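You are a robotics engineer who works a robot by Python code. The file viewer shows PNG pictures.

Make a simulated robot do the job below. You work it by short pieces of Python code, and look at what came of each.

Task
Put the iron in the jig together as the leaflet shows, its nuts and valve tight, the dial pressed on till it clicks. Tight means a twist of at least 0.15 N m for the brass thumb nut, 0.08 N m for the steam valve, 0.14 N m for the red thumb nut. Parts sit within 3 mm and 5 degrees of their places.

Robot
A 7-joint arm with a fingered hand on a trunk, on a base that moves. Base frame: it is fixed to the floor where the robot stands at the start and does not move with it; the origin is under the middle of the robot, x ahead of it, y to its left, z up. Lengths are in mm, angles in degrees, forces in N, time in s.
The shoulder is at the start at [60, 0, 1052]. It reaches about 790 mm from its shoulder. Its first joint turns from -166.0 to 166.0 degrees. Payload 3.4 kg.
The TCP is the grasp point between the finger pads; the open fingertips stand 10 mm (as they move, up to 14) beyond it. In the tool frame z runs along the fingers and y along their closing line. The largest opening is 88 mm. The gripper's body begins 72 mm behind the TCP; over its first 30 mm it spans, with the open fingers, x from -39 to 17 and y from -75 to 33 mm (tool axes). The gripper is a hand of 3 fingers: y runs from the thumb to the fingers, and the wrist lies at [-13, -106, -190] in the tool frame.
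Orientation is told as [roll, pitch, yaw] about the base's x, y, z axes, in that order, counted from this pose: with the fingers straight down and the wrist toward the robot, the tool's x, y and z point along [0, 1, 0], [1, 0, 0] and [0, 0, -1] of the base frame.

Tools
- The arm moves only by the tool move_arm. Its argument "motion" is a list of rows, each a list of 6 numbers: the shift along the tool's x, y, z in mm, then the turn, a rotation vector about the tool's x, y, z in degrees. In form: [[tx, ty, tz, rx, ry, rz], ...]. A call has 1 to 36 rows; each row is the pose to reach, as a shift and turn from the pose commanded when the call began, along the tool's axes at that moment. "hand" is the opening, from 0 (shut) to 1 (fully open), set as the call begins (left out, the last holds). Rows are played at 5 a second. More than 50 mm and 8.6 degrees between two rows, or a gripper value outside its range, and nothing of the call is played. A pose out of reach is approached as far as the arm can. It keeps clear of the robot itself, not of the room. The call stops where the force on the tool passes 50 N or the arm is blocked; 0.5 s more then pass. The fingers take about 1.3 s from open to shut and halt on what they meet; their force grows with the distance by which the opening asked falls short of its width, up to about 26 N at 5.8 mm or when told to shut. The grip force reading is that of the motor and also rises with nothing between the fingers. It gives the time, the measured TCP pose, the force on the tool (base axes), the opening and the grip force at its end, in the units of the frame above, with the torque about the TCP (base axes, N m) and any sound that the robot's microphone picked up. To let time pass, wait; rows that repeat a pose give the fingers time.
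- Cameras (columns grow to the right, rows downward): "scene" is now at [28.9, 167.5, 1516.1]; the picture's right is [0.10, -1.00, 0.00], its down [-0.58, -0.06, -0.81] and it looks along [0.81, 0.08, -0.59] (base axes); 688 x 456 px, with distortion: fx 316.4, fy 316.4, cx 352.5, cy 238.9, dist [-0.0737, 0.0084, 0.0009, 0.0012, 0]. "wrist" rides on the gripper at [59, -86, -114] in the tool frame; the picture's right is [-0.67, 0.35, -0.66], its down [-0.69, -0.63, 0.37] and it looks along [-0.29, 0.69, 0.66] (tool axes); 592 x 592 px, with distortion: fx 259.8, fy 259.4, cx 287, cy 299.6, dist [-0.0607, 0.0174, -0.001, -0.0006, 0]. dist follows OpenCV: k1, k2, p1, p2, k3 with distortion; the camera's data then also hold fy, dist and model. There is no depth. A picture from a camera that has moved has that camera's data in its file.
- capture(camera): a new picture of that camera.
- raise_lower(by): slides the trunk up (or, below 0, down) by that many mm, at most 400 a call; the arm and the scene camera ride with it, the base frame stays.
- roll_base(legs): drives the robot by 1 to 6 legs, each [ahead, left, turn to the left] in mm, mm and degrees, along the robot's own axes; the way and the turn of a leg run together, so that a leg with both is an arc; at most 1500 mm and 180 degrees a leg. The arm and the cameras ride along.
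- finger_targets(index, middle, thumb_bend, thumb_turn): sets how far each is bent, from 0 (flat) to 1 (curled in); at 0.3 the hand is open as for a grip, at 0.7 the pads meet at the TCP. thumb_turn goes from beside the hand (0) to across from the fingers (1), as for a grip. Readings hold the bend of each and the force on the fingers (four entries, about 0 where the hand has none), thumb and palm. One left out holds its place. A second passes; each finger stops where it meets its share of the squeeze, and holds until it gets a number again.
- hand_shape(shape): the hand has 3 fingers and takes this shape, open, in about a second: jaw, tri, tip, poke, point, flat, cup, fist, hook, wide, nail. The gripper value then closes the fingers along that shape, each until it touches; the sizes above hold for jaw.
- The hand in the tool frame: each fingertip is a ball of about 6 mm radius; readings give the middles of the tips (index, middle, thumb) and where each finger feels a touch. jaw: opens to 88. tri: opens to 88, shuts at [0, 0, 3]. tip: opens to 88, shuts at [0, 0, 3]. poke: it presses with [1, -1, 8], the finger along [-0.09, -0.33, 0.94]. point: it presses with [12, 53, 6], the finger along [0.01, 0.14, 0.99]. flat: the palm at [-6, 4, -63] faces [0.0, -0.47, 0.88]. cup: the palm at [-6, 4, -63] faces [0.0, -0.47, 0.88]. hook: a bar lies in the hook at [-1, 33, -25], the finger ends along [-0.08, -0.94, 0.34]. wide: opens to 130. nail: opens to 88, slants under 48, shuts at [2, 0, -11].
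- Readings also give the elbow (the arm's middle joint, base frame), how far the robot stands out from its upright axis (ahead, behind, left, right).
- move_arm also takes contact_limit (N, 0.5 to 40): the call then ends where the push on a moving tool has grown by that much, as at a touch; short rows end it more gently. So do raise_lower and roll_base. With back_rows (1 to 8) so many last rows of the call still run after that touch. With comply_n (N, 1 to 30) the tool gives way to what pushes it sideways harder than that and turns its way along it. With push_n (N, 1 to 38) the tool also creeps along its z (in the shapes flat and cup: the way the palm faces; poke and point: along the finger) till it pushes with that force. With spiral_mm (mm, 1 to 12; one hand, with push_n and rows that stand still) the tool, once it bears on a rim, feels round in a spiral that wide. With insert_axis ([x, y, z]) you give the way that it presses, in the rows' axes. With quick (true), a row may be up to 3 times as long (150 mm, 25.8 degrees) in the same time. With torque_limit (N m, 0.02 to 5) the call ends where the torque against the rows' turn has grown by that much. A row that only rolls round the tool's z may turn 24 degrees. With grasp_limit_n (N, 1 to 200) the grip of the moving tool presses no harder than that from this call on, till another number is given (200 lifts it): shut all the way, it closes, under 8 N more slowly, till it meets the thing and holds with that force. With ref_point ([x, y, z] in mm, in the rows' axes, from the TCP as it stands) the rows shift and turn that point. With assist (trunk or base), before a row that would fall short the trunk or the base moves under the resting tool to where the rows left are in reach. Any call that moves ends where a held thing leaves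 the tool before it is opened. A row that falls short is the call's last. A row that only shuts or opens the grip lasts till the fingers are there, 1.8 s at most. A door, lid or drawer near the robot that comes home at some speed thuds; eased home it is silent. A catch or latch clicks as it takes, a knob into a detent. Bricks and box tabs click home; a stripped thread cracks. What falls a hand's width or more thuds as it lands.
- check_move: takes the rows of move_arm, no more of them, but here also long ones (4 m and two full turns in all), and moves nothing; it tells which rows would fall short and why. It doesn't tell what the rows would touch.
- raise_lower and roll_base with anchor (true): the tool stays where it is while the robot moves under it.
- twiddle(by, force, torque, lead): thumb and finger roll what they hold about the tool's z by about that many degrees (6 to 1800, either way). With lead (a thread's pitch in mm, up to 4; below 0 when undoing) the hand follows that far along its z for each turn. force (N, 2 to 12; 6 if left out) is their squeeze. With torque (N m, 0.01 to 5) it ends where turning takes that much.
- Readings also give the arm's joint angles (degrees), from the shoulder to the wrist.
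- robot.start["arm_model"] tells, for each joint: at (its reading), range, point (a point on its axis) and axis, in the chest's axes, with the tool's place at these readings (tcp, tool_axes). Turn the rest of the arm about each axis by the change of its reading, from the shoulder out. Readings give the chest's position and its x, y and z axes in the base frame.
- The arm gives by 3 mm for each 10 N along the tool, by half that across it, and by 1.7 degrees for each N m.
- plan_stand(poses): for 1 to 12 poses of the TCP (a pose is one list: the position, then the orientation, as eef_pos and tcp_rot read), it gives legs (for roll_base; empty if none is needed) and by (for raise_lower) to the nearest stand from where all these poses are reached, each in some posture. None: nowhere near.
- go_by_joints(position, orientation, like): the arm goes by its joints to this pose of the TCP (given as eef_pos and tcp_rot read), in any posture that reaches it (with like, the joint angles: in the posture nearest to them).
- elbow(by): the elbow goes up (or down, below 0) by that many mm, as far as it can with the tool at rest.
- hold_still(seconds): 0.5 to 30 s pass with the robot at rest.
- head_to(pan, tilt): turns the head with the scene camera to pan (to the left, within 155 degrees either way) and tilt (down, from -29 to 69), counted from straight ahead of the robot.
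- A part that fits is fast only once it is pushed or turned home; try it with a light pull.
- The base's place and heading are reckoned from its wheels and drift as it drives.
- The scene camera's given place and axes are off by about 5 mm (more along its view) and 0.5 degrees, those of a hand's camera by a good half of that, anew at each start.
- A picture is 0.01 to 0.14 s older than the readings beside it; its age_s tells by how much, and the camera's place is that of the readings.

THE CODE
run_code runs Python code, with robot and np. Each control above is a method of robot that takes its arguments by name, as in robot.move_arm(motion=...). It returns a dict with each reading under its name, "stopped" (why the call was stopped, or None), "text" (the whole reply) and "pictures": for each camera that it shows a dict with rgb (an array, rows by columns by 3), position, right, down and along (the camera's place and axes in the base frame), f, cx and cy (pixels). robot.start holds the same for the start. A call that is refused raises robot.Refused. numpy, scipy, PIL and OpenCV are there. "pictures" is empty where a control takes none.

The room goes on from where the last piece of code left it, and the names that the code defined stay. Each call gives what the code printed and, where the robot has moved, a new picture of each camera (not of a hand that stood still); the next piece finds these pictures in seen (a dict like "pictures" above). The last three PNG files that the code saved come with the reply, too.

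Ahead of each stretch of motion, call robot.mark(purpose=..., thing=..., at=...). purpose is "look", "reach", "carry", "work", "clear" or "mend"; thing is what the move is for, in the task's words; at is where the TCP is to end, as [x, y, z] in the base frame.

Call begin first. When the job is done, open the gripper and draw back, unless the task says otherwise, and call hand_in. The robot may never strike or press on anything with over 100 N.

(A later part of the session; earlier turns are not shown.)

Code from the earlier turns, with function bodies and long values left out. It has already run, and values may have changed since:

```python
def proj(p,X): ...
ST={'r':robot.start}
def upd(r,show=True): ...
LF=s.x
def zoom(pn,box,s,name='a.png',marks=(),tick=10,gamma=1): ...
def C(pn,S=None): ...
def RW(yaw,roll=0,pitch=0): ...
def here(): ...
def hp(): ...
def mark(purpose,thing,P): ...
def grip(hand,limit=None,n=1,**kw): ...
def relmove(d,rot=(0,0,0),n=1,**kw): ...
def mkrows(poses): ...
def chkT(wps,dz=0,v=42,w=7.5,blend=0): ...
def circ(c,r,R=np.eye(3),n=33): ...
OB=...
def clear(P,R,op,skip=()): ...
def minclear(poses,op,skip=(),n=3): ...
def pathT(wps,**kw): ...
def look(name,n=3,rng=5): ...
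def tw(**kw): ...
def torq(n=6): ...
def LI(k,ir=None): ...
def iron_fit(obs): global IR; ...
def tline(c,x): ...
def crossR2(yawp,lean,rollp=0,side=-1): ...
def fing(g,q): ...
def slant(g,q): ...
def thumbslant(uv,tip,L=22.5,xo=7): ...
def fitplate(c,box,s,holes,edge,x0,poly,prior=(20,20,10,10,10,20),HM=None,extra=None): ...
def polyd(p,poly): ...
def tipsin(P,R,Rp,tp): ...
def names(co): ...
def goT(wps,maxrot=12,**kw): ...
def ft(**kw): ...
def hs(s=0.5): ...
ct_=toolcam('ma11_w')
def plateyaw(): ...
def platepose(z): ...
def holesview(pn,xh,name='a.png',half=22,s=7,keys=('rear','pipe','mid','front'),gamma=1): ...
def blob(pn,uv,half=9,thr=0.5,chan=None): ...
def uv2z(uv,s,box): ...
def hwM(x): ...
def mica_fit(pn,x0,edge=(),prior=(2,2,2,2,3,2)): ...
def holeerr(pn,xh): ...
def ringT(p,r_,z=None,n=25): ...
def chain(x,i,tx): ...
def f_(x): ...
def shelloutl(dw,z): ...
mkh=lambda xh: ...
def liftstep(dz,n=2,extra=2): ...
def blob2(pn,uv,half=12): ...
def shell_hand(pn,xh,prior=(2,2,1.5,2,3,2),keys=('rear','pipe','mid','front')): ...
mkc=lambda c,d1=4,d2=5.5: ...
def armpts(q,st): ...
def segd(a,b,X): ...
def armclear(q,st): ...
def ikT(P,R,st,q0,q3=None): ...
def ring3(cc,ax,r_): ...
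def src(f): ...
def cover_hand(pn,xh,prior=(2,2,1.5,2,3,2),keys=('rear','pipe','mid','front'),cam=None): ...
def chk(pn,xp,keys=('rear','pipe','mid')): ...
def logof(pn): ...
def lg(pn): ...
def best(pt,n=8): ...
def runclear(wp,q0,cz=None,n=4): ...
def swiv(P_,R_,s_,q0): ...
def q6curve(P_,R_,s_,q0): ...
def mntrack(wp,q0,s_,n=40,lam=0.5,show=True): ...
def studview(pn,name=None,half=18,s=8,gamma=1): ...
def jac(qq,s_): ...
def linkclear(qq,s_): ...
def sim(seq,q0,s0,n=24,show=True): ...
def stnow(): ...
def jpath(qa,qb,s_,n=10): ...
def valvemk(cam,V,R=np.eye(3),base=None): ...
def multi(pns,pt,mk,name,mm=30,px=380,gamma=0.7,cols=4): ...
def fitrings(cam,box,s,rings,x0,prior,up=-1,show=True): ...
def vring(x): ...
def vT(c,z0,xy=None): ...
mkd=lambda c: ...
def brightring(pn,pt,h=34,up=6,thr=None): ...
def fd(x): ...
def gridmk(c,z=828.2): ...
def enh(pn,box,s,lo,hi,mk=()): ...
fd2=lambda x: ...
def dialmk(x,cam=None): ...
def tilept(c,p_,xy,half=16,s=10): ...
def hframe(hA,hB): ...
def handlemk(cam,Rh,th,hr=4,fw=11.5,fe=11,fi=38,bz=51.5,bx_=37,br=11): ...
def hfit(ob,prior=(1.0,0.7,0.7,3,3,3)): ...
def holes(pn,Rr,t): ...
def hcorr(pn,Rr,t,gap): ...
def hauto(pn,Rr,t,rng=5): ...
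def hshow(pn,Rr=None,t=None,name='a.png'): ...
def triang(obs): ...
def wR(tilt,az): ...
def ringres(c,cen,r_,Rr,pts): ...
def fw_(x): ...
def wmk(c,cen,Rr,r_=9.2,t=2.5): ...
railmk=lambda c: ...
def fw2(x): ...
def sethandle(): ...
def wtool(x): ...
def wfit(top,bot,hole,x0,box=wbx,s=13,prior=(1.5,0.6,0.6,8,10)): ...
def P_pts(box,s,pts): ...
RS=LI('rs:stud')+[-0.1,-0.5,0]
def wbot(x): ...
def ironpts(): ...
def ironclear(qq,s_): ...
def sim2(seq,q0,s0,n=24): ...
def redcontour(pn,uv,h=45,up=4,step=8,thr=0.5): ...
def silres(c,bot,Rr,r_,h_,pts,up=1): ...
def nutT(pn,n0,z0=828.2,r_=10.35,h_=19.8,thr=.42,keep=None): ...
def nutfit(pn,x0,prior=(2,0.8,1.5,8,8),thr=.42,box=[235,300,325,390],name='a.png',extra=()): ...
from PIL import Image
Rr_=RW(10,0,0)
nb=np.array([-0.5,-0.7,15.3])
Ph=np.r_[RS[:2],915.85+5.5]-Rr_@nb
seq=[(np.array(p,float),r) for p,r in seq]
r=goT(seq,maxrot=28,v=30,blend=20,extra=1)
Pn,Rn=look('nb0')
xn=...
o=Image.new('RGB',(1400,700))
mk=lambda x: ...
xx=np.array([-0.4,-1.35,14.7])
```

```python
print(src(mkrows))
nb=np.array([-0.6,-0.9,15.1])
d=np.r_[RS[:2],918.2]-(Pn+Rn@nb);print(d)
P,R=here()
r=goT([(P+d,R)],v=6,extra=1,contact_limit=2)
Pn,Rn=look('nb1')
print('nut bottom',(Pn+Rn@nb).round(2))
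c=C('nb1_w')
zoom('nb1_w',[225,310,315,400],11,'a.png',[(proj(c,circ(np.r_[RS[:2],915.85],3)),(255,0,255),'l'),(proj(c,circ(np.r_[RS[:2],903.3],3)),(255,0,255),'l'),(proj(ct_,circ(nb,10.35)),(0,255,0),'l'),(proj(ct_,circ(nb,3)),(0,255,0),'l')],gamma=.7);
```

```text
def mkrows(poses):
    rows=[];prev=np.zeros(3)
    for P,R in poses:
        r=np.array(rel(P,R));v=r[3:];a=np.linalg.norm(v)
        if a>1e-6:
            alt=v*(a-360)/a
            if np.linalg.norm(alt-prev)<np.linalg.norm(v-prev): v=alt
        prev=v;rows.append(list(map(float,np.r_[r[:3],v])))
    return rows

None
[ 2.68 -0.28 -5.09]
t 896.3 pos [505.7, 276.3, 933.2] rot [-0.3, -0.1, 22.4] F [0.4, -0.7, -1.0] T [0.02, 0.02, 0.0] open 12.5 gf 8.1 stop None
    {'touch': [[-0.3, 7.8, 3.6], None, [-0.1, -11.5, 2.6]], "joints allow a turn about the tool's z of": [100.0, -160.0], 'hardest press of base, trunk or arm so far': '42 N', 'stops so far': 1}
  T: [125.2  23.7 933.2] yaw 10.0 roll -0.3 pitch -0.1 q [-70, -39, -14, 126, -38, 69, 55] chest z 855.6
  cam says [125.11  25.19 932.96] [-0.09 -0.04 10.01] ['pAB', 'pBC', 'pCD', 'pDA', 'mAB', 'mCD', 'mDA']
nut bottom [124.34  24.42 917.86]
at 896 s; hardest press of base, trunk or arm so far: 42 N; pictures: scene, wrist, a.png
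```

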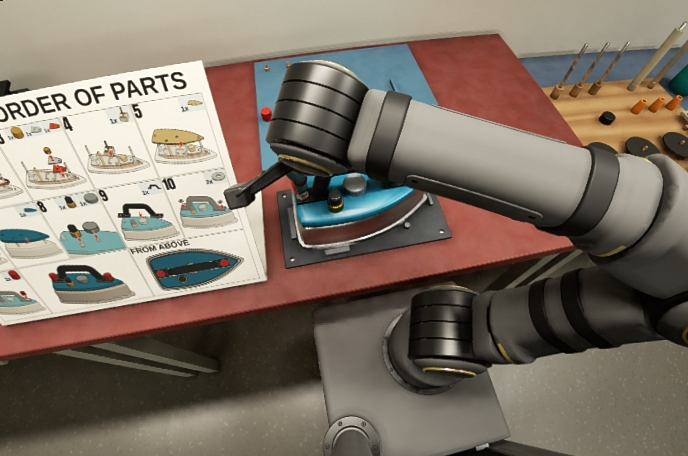

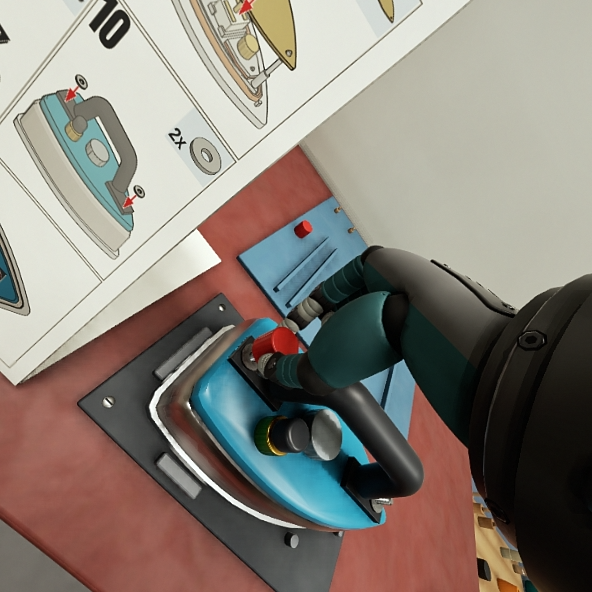

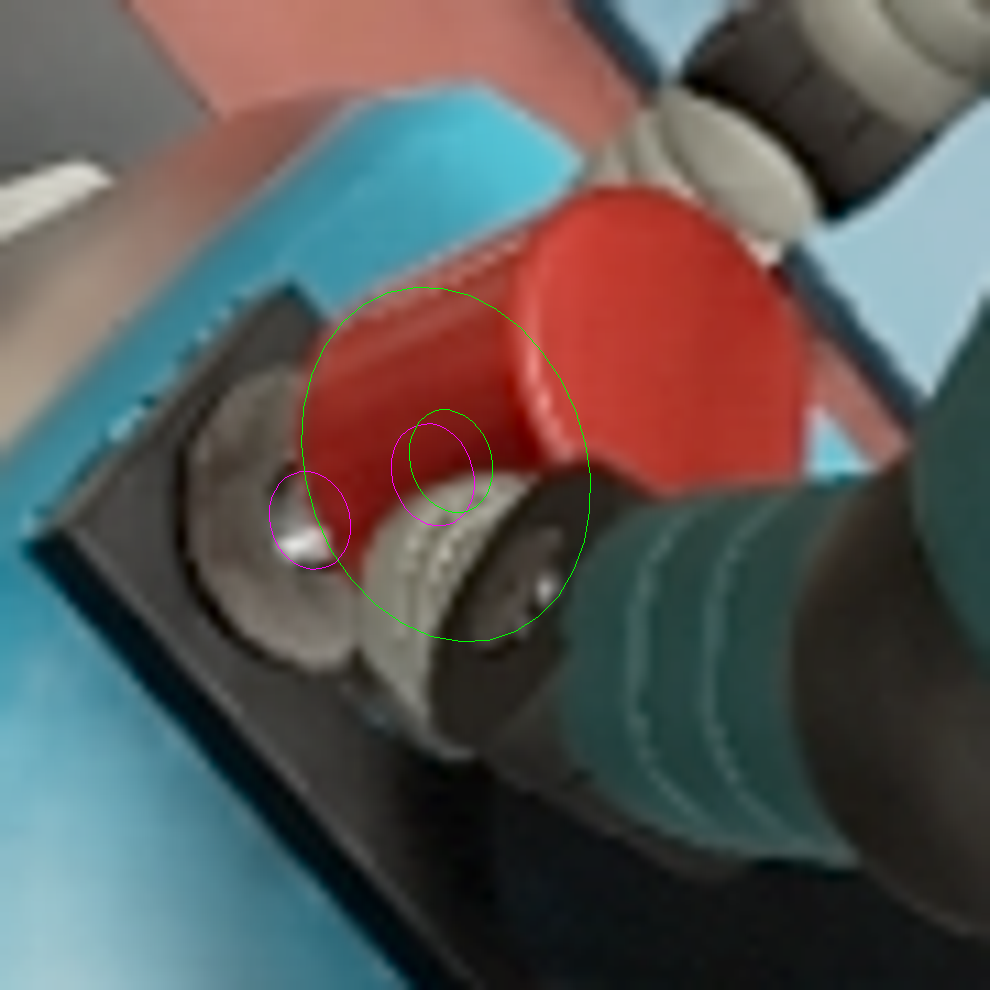

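```python
r=relmove([0,-0.2,-12],n=10,contact_limit=2)
Pn,Rn=look('nb2')
print('nut bottom',(Pn+Rn@nb).round(2),r['fingertips'],r['finger forces'])
c=C('nb2_w')
zoom('nb2_w',[225,310,315,400],11,'a.png',[(proj(c,circ(np.r_[RS[:2],915.85],3)),(255,0,255),'l'),(proj(c,circ(np.r_[RS[:2],903.3],3)),(255,0,255),'l'),(proj(ct_,circ(nb,10.35)),(0,255,0),'l'),(proj(ct_,circ(nb-[0,0,19.6],10.35)),(0,255,0),'l')],gamma=.7);
```

```text
t 899.0 pos [506.4, 275.9, 922.8] rot [-0.3, -0.1, 22.4] F [0.1, -0.2, 1.5] T [0.01, 0.02, -0.02] open 12.1 gf 8.4 stop stopped in row 10: the force on the tool changed by as much as was asked; the commanded pose now lies on the row's line, as far along as the tool got
    {'touch': [[1.1, 8.9, 3.8], None, [0.1, -11.7, 2.5]], "joints allow a turn about the tool's z of": [110.0, -170.0], 'hardest press of base, trunk or arm so far': '42 N', 'stops so far': 1, 'stopped in row 10': "the force on the tool changed by as much as was asked; the commanded pose now lies on the row's line, as far along as the tool got"}
  T: [125.8  23.1 922.8] yaw 10.0 roll -0.3 pitch -0.1 q [-69, -40, -14, 129, -38, 67, 55] chest z 855.6
nb2_w [('pB:plate', 'pC:plate', -0.3)]
  cam says [125.4   24.08 922.58] [-0.07 -0.07 10.02] ['pAB', 'pBC', 'pCD', 'pDA', 'mAB', 'mCD', 'mDA']
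nut bottom [124.64  23.32 907.48] [[0.3, 11.1, 4.4], [-7.1, -2.5, -48.8], [0.8, -14.8, 3.4]] [8.4, 0.0, 0.0, 0.0, 8.3, 0.1]
at 899 s; hardest press of base, trunk or arm so far: 42 N; pictures: scene, wrist, a.png
```

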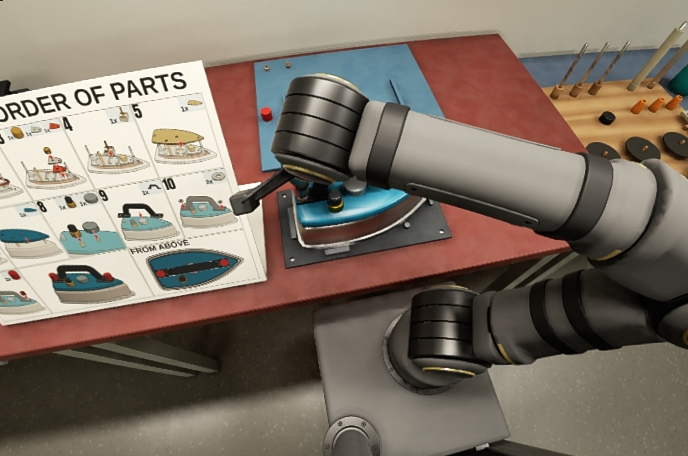

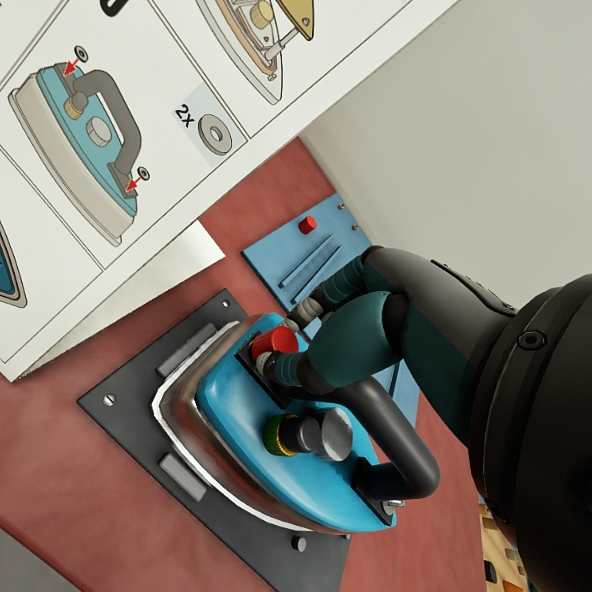

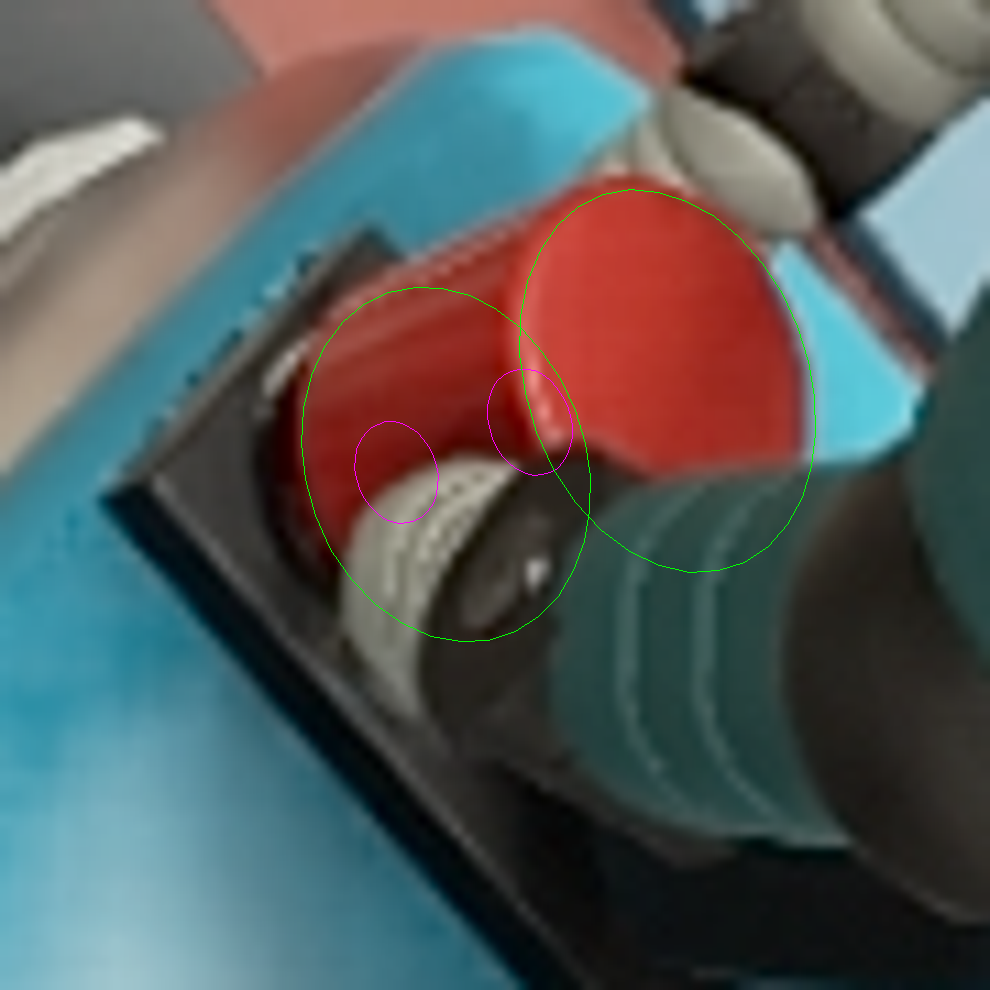

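```python
mark('work','red thumb nut',here()[0]-[0,0,4])
r=tw(by=720,force=8,torque=0.11,lead=1)
Pn,Rn=look('nb3')
c=C('nb3_w')
def nutover(pn,S,zb,name='a.png'):
    c=C(pn);uv=proj(c,np.r_[S[:2],zb+8])[0]
    return zoom(pn,[uv[0]-45,uv[1]-45,uv[0]+45,uv[1]+45],11,name,[(proj(c,circ(np.r_[S[:2],zb],10.35)),(0,255,0),'l'),(proj(c,circ(np.r_[S[:2],zb+19.6],10.35)),(0,255,0),'l')],gamma=.7)
nutover('nb3_w',RS,905.5);
```

```text
t 937.0 pos [506.1, 276.2, 920.4] rot [-0.3, -0.1, 22.4] F [0.5, -0.1, 0.3] T [-0.01, 0.0, 0.02] open 19.1 gf 0.1 stop None
    {'hardest press of base, trunk or arm so far': '42 N', 'stops so far': 1, 'fingers rolled': 727.0, 'strokes': 19}
{'fingertips': [[6.2, 15.8, 4.6], [-7.0, -2.5, -43.5], [-5.2, -18.1, 3.6]]} ['hardest press of base, trunk or arm so far: 42 N', 'stops so far: 1', 'fingers rolled: 727.0', 'strokes: 19']
  T: [125.5  23.5 920.4] yaw 10.0 roll -0.3 pitch -0.1 q [-69, -40, -14, 129, -38, 67, 55] chest z 855.6
  cam says [125.11  24.41 920.55] [-0.12 -0.07 10.03] ['pAB', 'pBC', 'pCD', 'pDA', 'mAB', 'mCD', 'mDA']
at 937 s; hardest press of base, trunk or arm so far: 42 N; pictures: scene, wrist, a.png
```

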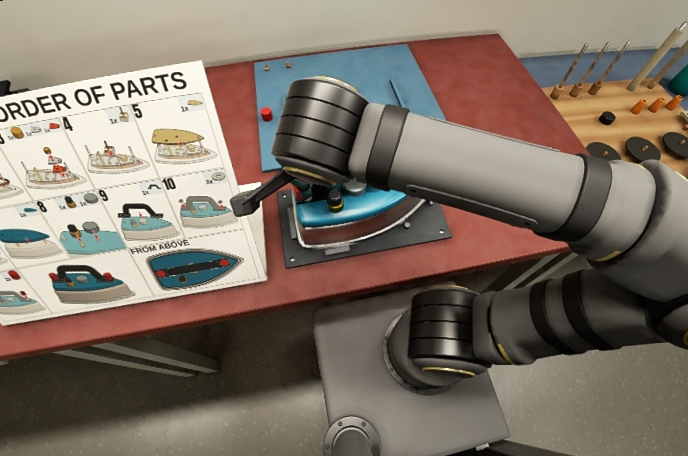

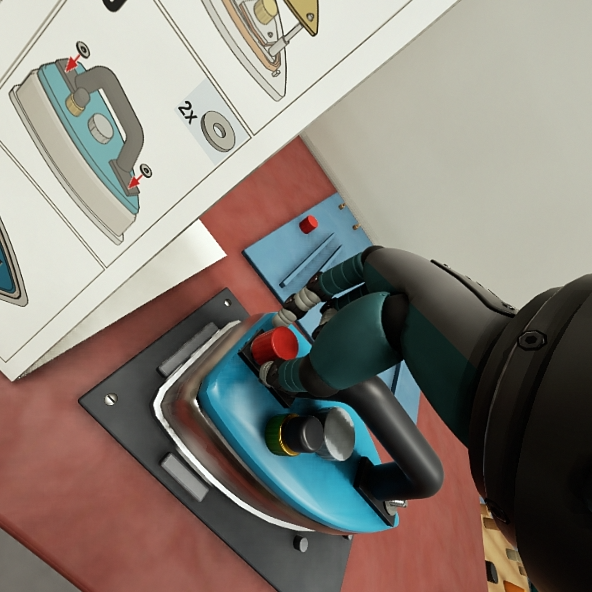

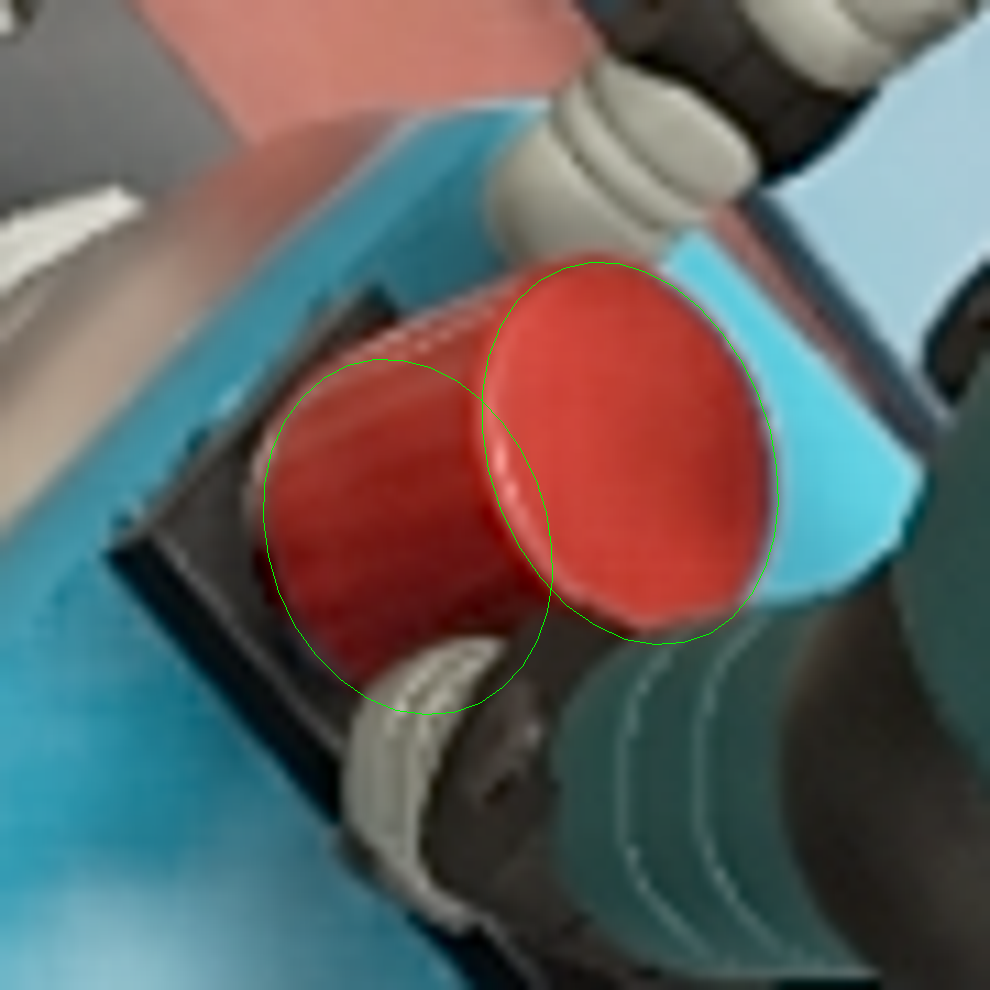

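```python
r=upd(robot.move_arm(motion=[[0]*6],grasp_limit_n=200));print(r['fingertips'],r['finger forces'])
r=tw(by=1000,force=8,torque=0.19,lead=1)
print(r['text'])
Pn,Rn=look('nb4')
nutover('nb4_w',RS,903.3);
```

```text
t 937.5 pos [506.2, 276.2, 920.4] rot [-0.3, -0.1, 22.4] F [-0.1, -0.8, -1.1] T [-0.01, -0.01, 0.02] open 20.6 gf 0.0 stop None
    {'mean force': [-0.04, -0.21, -0.16], "joints allow a turn about the tool's z of": [110.0, -170.0], 'hardest press of base, trunk or arm so far': '42 N', 'stops so far': 1}
[[0.7, 17.1, 4.3], [-7.0, -3.4, -40.5], [-0.3, -17.7, 2.8]] [0.0, 0.0, 0.0, 0.0, 0.1, 0.1]
t 993.8 pos [505.0, 270.7, 916.6] rot [-0.6, -0.6, -14.9] F [-0.9, -0.3, 0.2] T [0.01, -0.02, 0.02] open 26.3 gf 0.0 stop the twist at the wrist rose to the torque asked for
    {'mean force': [0.08, -0.18, 0.85], 'hardest press of base, trunk or arm so far': '42 N', 'stops so far': 1, 'fingers rolled': 748.0, 'strokes': 19}
{'fingertips': [[1.0, 18.9, 2.5], [-7.5, -3.1, -40.0], [-0.1, -18.6, 2.5]]} ['mean force: [0.08, -0.18, 0.85]', 'hardest press of base, trunk or arm so far: 42 N', 'stops so far: 1', 'fingers rolled: 748.0', 'strokes: 19']
  T: [123.3  18.4 916.6] yaw -27.3 roll -0.6 pitch -0.6 q [-49, -26, 6, 122, -35, 81, 87] chest z 855.6
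time: 993.8
eef_pos: [505.0, 270.7, 916.6]
tcp_rot: [-0.6, -0.6, -14.9]
contact_force: [-0.9, -0.3, 0.2]
mean force: [0.08, -0.18, 0.85]
ft_torque: [0.01, -0.02, 0.02]
opening: 26.3
grasp_force: 0.0
shape: tip
bend: [0.58, 0.93, 0.59, 1.0]
finger forces: [0.0, 0.2, 0.0, 0.1, 0.0, 0.0]
fingertips: [[1.0, 18.9, 2.5], [-7.5, -3.1, -40.0], [-0.1, -18.6, 2.5]]
joint angles: [-49.1, -26.1, 6.1, 122.0, -35.0, 80.7, 86.9]
elbow: [279.2, -2.6, 1105.8]
trunk travel left (down, up): [-329.0, 261.0]
robot x, y, heading: [258.2, 61.3, 12.5]
stands out: [323.0, 274.0, 281.0, 270.0]
chest position: [263.9, 58.3, 855.6]
chest axes: [[0.9757, 0.2192, 0.0008], [-0.2192, 0.9757, -0.0007], [-0.001, 0.0005, 1.0]]
head pan, tilt: [-11.9, 62.1]
hardest press of base, trunk or arm so far: 42 N
stops so far: 1
fingers rolled: 748.0
strokes: 19
stopped: the twist at the wrist rose to the torque asked for
  cam says [123.57  19.27 917.06] [ -0.61  -0.57 -27.32] ['pAB', 'pBC', 'pCD', 'pDA', 'mCD', 'mDA']
at 994 s; hardest press of base, trunk or arm so far: 42 N; pictures: scene, wrist, a.png
```

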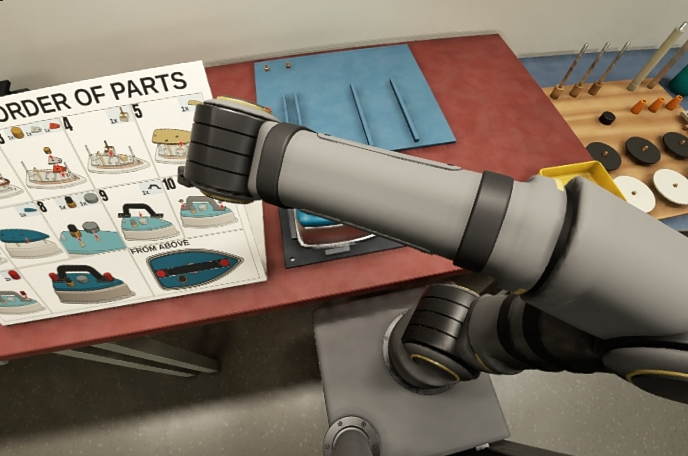

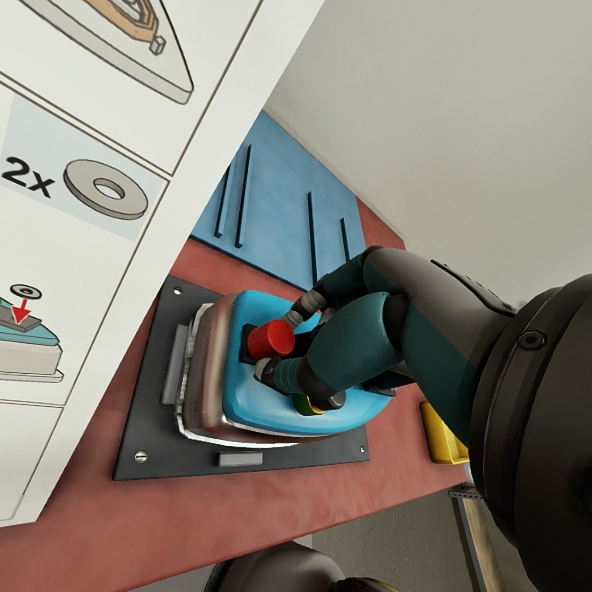

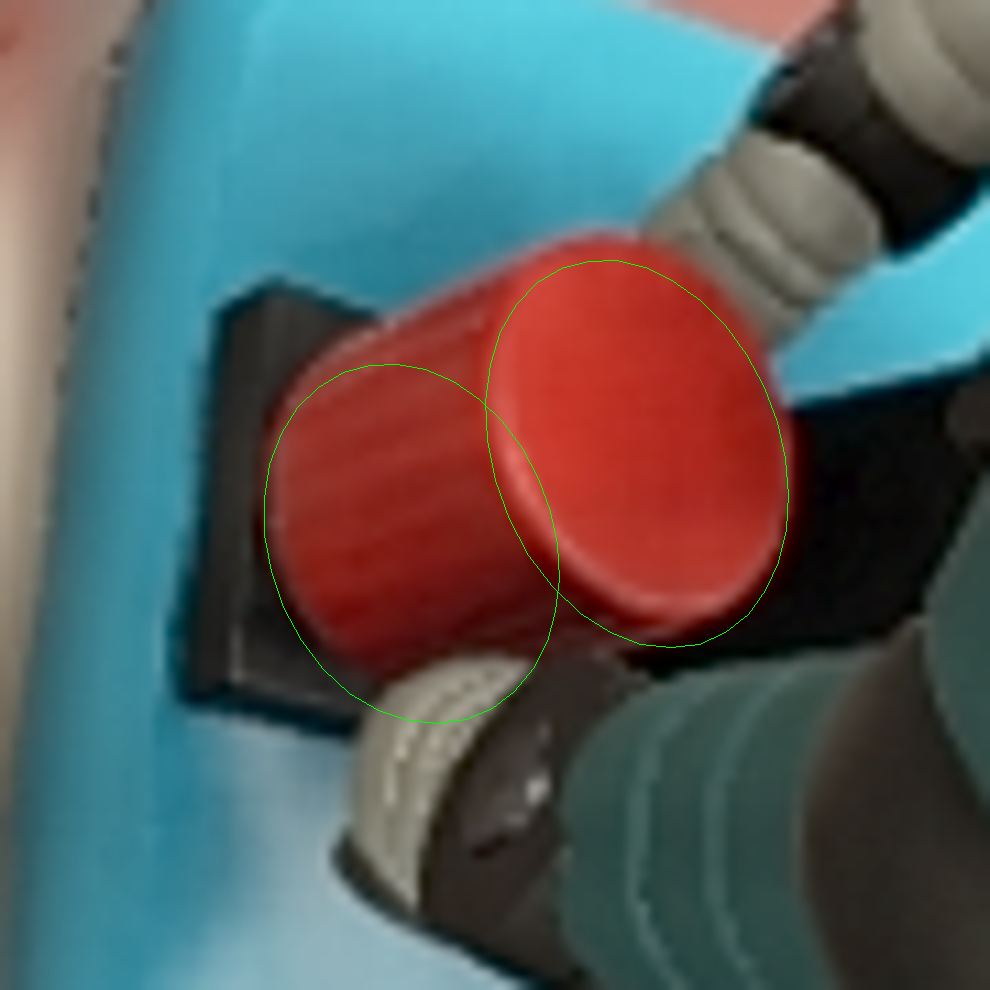

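```python
q=np.array(ST['r']['joint angles'])
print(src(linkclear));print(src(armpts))
print(linkclear(q,stnow()), ironclear(q,stnow()))
P,R=Pn,Rn
print('camera at',(P+R@np.array([59,-86,-114])).round(1),'wrist',(P+R@np.array([-13,-106,-190])).round(1))
n1=nutT('nb4_w',np.r_[RS[:2],903.3],z0=903.3)
print('nut axis in tool',(R.T@(n1-P)).round(2))
print(minclear([(P,R)],26,skip=('red1','rs','rs2'),n=6))
nutover('nb4_w',n1,903.3)
studview('nb4_w','b.png')
print(LF)
```

```text
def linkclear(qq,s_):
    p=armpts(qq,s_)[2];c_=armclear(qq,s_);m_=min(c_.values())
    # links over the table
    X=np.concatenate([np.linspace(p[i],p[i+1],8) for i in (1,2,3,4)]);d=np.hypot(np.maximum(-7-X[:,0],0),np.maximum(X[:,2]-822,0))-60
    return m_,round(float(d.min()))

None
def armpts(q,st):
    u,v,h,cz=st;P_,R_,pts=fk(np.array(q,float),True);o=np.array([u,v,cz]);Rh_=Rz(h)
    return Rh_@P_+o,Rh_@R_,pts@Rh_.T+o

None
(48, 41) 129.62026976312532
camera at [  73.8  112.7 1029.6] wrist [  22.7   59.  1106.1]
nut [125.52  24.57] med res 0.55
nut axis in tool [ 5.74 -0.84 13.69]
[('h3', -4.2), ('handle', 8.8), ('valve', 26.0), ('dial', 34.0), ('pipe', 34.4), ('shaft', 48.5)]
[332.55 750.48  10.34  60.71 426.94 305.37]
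at 994 s; hardest press of base, trunk or arm so far: 42 N; pictures: a.png, b.png
```

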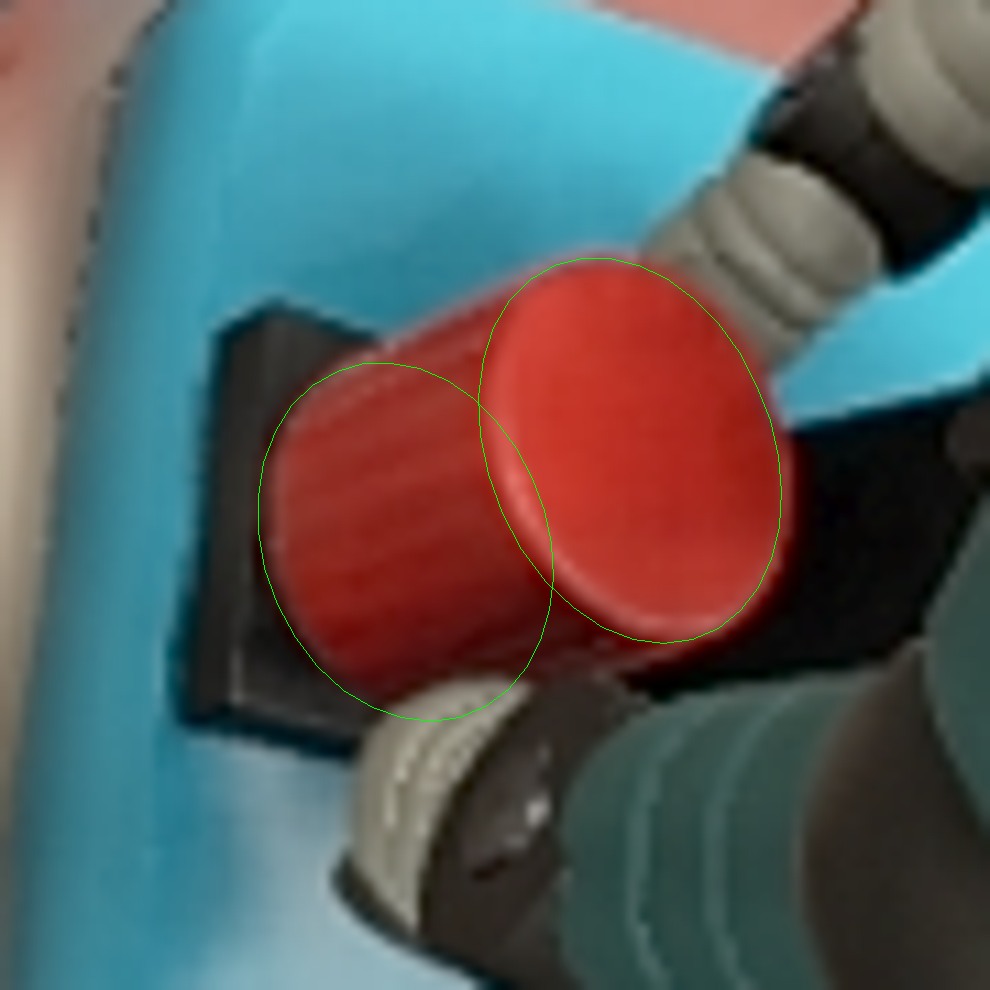

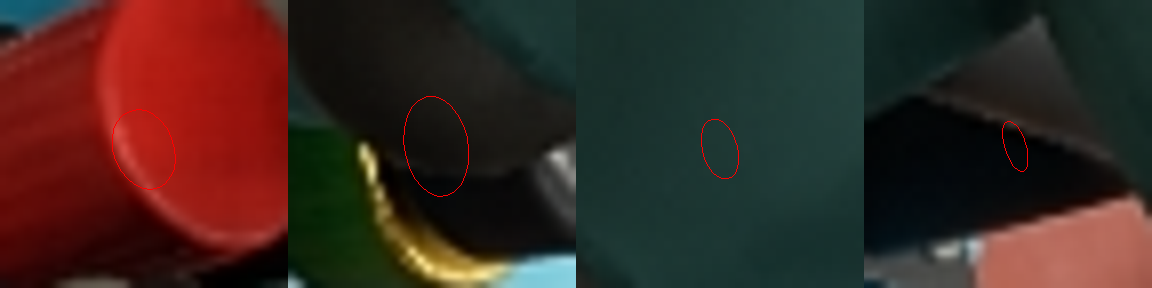

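```python
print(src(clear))
print({k:OB[k] for k in ('handle','h2','h3')})
P,R=here();off=Pn-P;print('cam-minus-reading',off.round(2))
nc=np.array([125.3,24.5])
def cenpose(nc,z,yaw,ax=(0.2,-0.8)):
    R_=RW(yaw,0,0);return np.r_[nc[:2],z]-R_@np.array([ax[0],ax[1],0]),R_
for y in (-27,-20,-10,0,10,15,20,25):
    print(y,minclear([cenpose(nc,918.5,y)],26,skip=('red1','rs','rs2'),n=3))
seq=[cenpose(nc-off[:2],917.5,-20),cenpose(nc-off[:2],918.3,-2),cenpose(nc-off[:2]-[0,0.3],918.5,15)]
sim2(seq,ST['r']['joint angles'],stnow());print(chkT(seq))
```

```text
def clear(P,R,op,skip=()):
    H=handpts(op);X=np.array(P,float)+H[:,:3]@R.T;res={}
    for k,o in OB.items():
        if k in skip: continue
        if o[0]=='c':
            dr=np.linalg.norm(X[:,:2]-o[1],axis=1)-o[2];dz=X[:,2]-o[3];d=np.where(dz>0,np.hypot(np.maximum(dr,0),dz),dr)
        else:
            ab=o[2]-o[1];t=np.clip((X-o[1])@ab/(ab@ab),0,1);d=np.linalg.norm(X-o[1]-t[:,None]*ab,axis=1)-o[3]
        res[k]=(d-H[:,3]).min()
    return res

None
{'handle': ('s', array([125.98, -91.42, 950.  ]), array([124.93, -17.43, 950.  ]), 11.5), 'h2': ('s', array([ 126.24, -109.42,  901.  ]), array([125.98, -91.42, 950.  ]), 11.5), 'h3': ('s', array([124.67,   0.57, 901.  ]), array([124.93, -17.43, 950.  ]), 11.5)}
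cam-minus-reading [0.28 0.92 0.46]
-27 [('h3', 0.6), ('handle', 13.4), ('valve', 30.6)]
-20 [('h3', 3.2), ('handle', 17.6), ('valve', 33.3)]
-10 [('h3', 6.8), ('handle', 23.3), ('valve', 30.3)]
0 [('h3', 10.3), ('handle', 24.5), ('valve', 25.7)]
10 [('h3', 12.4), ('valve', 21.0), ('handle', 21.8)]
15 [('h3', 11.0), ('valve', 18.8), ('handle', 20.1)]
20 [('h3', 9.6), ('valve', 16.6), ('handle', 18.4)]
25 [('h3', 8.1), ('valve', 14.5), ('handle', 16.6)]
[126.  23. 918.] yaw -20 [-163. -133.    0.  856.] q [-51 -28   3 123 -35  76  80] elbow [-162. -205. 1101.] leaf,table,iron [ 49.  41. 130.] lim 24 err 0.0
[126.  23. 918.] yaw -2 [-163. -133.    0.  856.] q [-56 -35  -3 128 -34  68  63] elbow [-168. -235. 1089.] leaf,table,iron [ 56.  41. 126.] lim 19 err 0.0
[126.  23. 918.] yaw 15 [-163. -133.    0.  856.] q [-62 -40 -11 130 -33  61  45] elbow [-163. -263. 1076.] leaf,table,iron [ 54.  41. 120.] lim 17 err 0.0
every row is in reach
at 994 s; hardest press of base, trunk or arm so far: 42 N; pictures: scene, wrist
```

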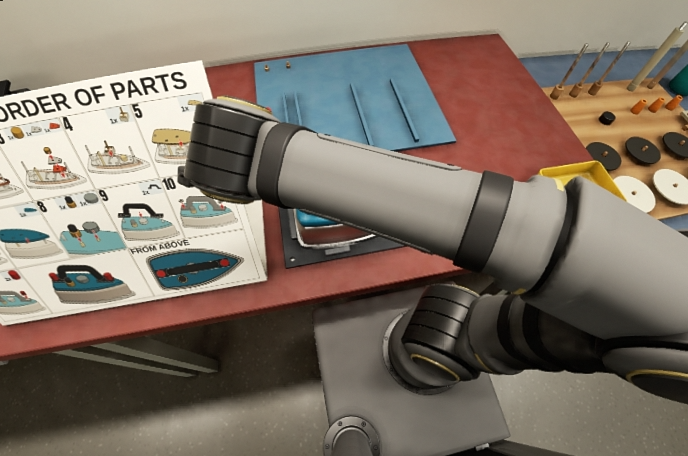

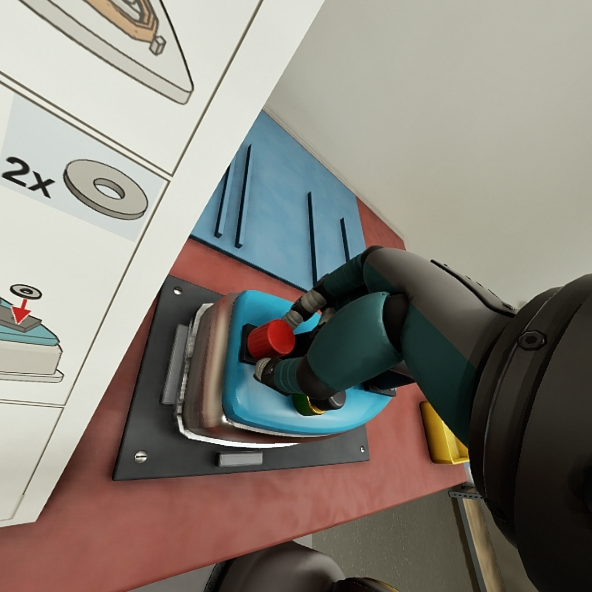

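```python
mark('work','red thumb nut',seq[-1][0])
r=goT(seq,maxrot=45,v=8,w=5,hand=0.35,extra=1,contact_limit=5)
print(r['fingertips'])
Pn,Rn=look('nb5')
n1=nutT('nb5_w',np.r_[nc,903.3],z0=903.3)
print('nut axis in tool',(Rn.T@(n1-Pn)).round(2))
nutover('nb5_w',n1,903.3)
studview('nb5_w','b.png');
```

```text
t 996.2 pos [507.4, 276.1, 919.0] rot [0.1, -0.2, 27.2] F [-0.4, -0.6, 0.5] T [0.02, -0.01, 0.01] open 31.4 gf 0.0 stop None
    {"joints allow a turn about the tool's z of": [120.0, -160.0], 'hardest press of base, trunk or arm so far': '42 N', 'stops so far': 1}
  T: [126.8  23.1 919. ] yaw 14.8 roll 0.1 pitch -0.2 q [-62, -40, -11, 130, -32, 62, 46] chest z 855.6
[[-0.8, 21.6, 3.3], [-7.8, -3.9, -39.9], [0.5, -22.4, 2.0]]
  cam says [127.01  24.25 919.39] [ 0.16 -0.25 14.76] ['pAB', 'pBC', 'pCD', 'pDA', 'mAB', 'mCD', 'mDA']
nut [125.73  24.23] med res 0.31
nut axis in tool [ 0.26 -1.31 16.09]
at 996 s; hardest press of base, trunk or arm so far: 42 N; pictures: scene, wrist, a.png, b.png
```

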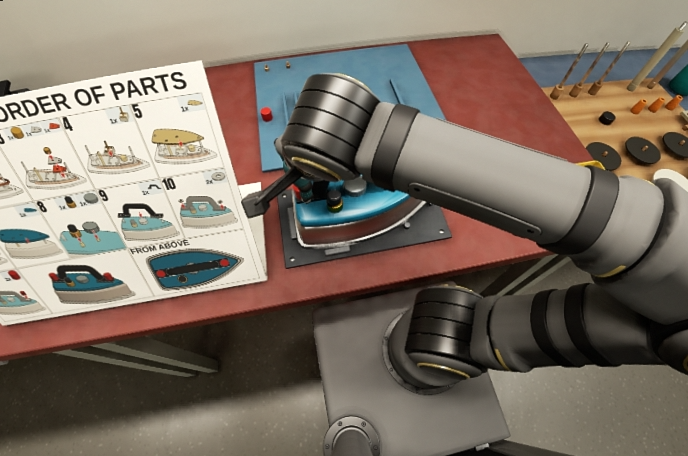

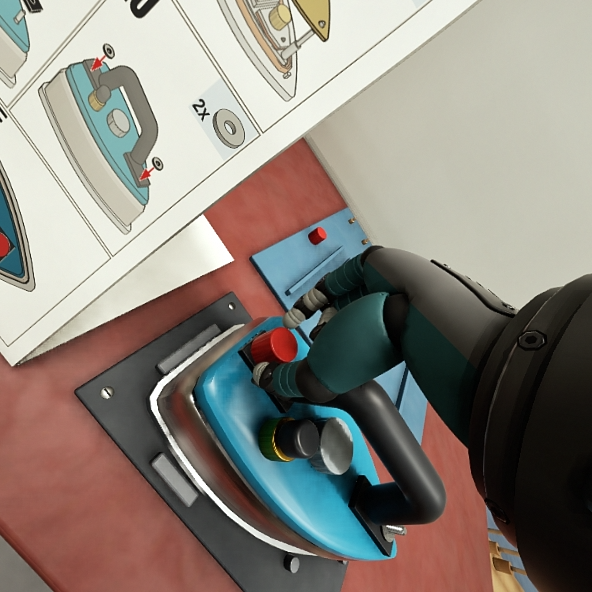

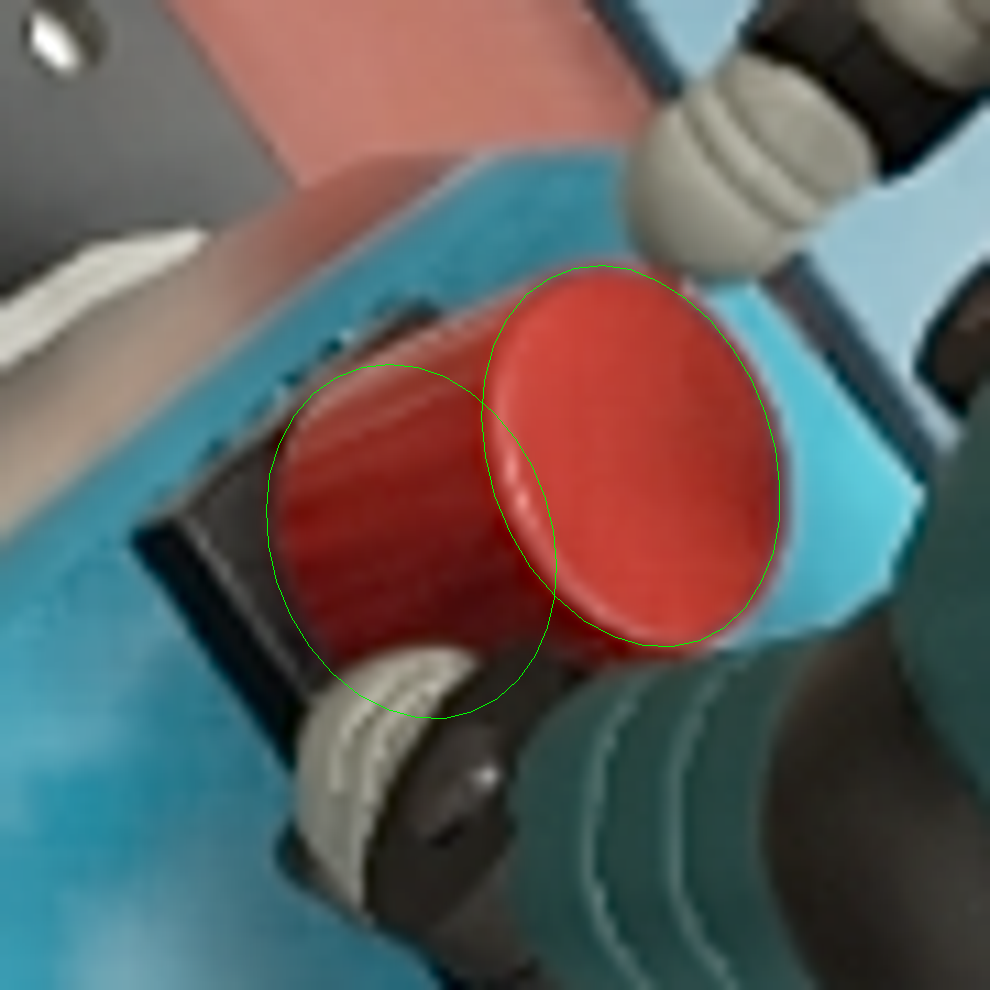

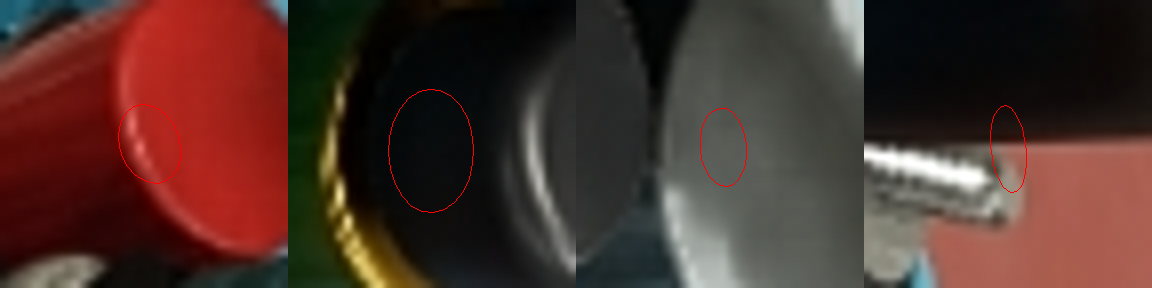

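```python
r=grip(0,limit=25,n=2)
print(r.get('touch'))
T0_=torq(3)
```

```text
t 998.3 pos [507.0, 275.9, 918.7] rot [0.0, -0.3, 27.0] F [1.4, 1.1, -0.8] T [0.02, -0.05, -0.05] open 14.6 gf 15.5 stop None
    {'mean force': [0.43, 0.13, 0.02], 'touch': [[0.4, 8.5, 3.0], None, [0.2, -11.1, 2.4]], "joints allow a turn about the tool's z of": [120.0, -160.0], 'hardest press of base, trunk or arm so far': '42 N', 'stops so far': 1}
  tips [[-0.5, 12.1, 2.3], [-6.9, -3.0, -45.8], [0.9, -14.3, 1.9]] ff [16.6, 0.0, 0.0, 0.0, 15.3, 0.0]
[[0.4, 8.5, 3.0], None, [0.2, -11.1, 2.4]]
  torque [ 0.03 -0.02  0.07] sd [0.02 0.01 0.03] F [-1.67  5.9  -0.2 ]
at 1000 s; hardest press of base, trunk or arm so far: 42 N; pictures: scene, wrist
```

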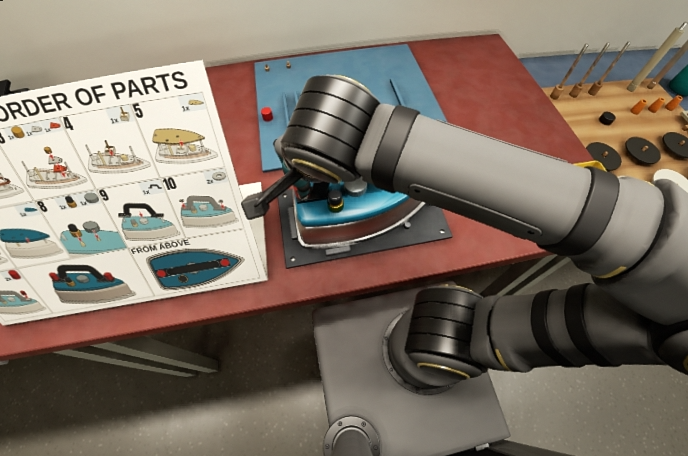

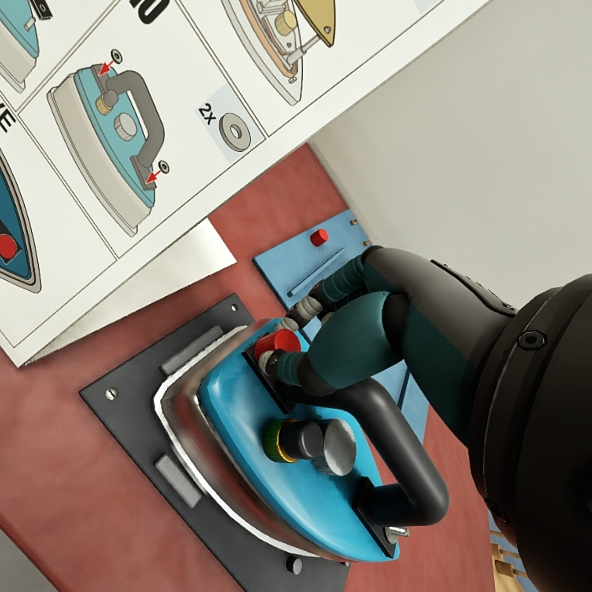

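```python
r=ST['r'];print(r['fingertips'],r['finger forces'],r.get('touch'));hp()
Pn,Rn=look('nb6')
n1=nutT('nb6_w',n1,z0=903.3)
print('nut axis in tool',(Rn.T@(n1-Pn)).round(2))
nutover('nb6_w',n1,903.3);
```

```text
[[0.8, 12.2, 2.6], [-7.2, -1.5, -49.7], [0.3, -13.8, 2.1]] [24.3, 0.1, 0.0, 0.0, 20.5, 0.0] [[0.5, 9.3, 3.2], None, [-1.0, -11.0, 1.5]]
  T: [125.6  25.5 918.1] yaw 15.1 roll 0.2 pitch -0.2 q [-62, -40, -11, 130, -32, 61, 46] chest z 856.3
  cam says [125.9   26.6  918.72] [ 0.22 -0.28 15.  ] ['pAB', 'pBC', 'pCD', 'pDA', 'mAB', 'mCD', 'mDA']
nut [125.71  24.66] med res 0.4
nut axis in tool [-1.88 -0.75 15.41]
at 1000 s; hardest press of base, trunk or arm so far: 42 N; pictures: a.png
```

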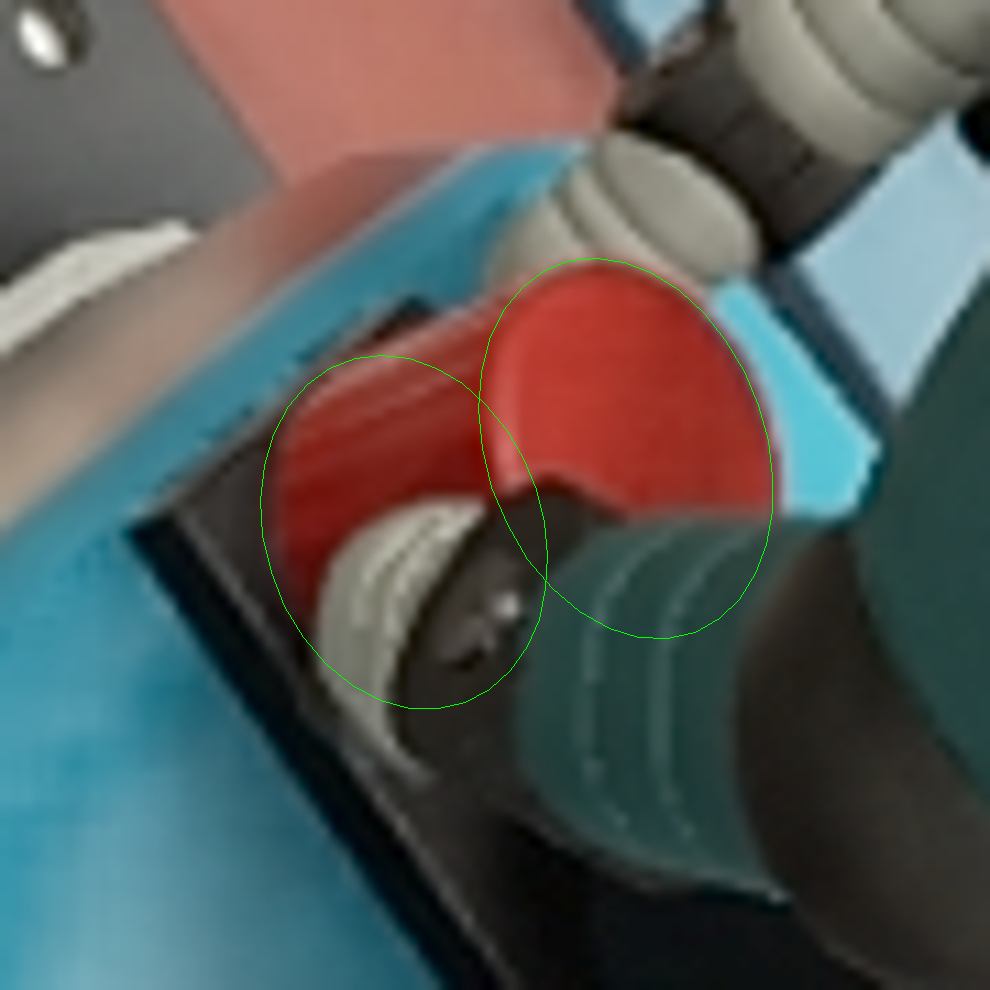

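```python
r=upd(robot.move_arm(motion=[[-0.8,0,0,0,0,0.7],[-1.6,0,0,0,0,1.5],[-1.6,0,0,0,0,1.5]],grasp_limit_n=21));hp()
print(r['fingertips'],r['finger forces'])
T0_=torq(3);r=ST['r'];hp();print(r['fingertips'],r['finger forces'],r.get('touch'))
```

```text
t 1001.0 pos [507.1, 278.2, 919.3] rot [0.4, -0.3, 26.1] F [-2.2, 9.0, 0.6] T [0.02, -0.03, 0.16] open 12.7 gf 21.2 stop None
    {'touch': [[-1.4, 8.4, 3.0], None, [0.4, -10.8, 1.1]], "joints allow a turn about the tool's z of": [110.0, -160.0], 'hardest press of base, trunk or arm so far': '42 N', 'stops so far': 1}
  T: [127.   25.2 919.3] yaw 13.7 roll 0.4 pitch -0.3 q [-61, -40, -10, 130, -32, 62, 47] chest z 856.3
[[0.8, 12.2, 2.6], [-7.2, -1.5, -49.7], [0.3, -13.8, 2.1]] [25.5, 0.0, 0.0, 0.0, 17.4, 0.0]
  torque [ 0.04 -0.    0.16] sd [0.01 0.02 0.03] F [-2.57  9.63  0.37]
  T: [127.   25.2 919.3] yaw 13.7 roll 0.4 pitch -0.3 q [-61, -40, -10, 130, -32, 62, 47] chest z 856.3
[[0.8, 12.2, 2.6], [-7.2, -1.5, -49.7], [0.3, -13.8, 2.1]] [25.5, 0.1, 0.0, 0.1, 17.4, 0.1] [[-1.0, 9.4, 3.2], None, [0.7, -12.2, 1.1]]
at 1002 s; hardest press of base, trunk or arm so far: 42 N; pictures: scene, wrist
```

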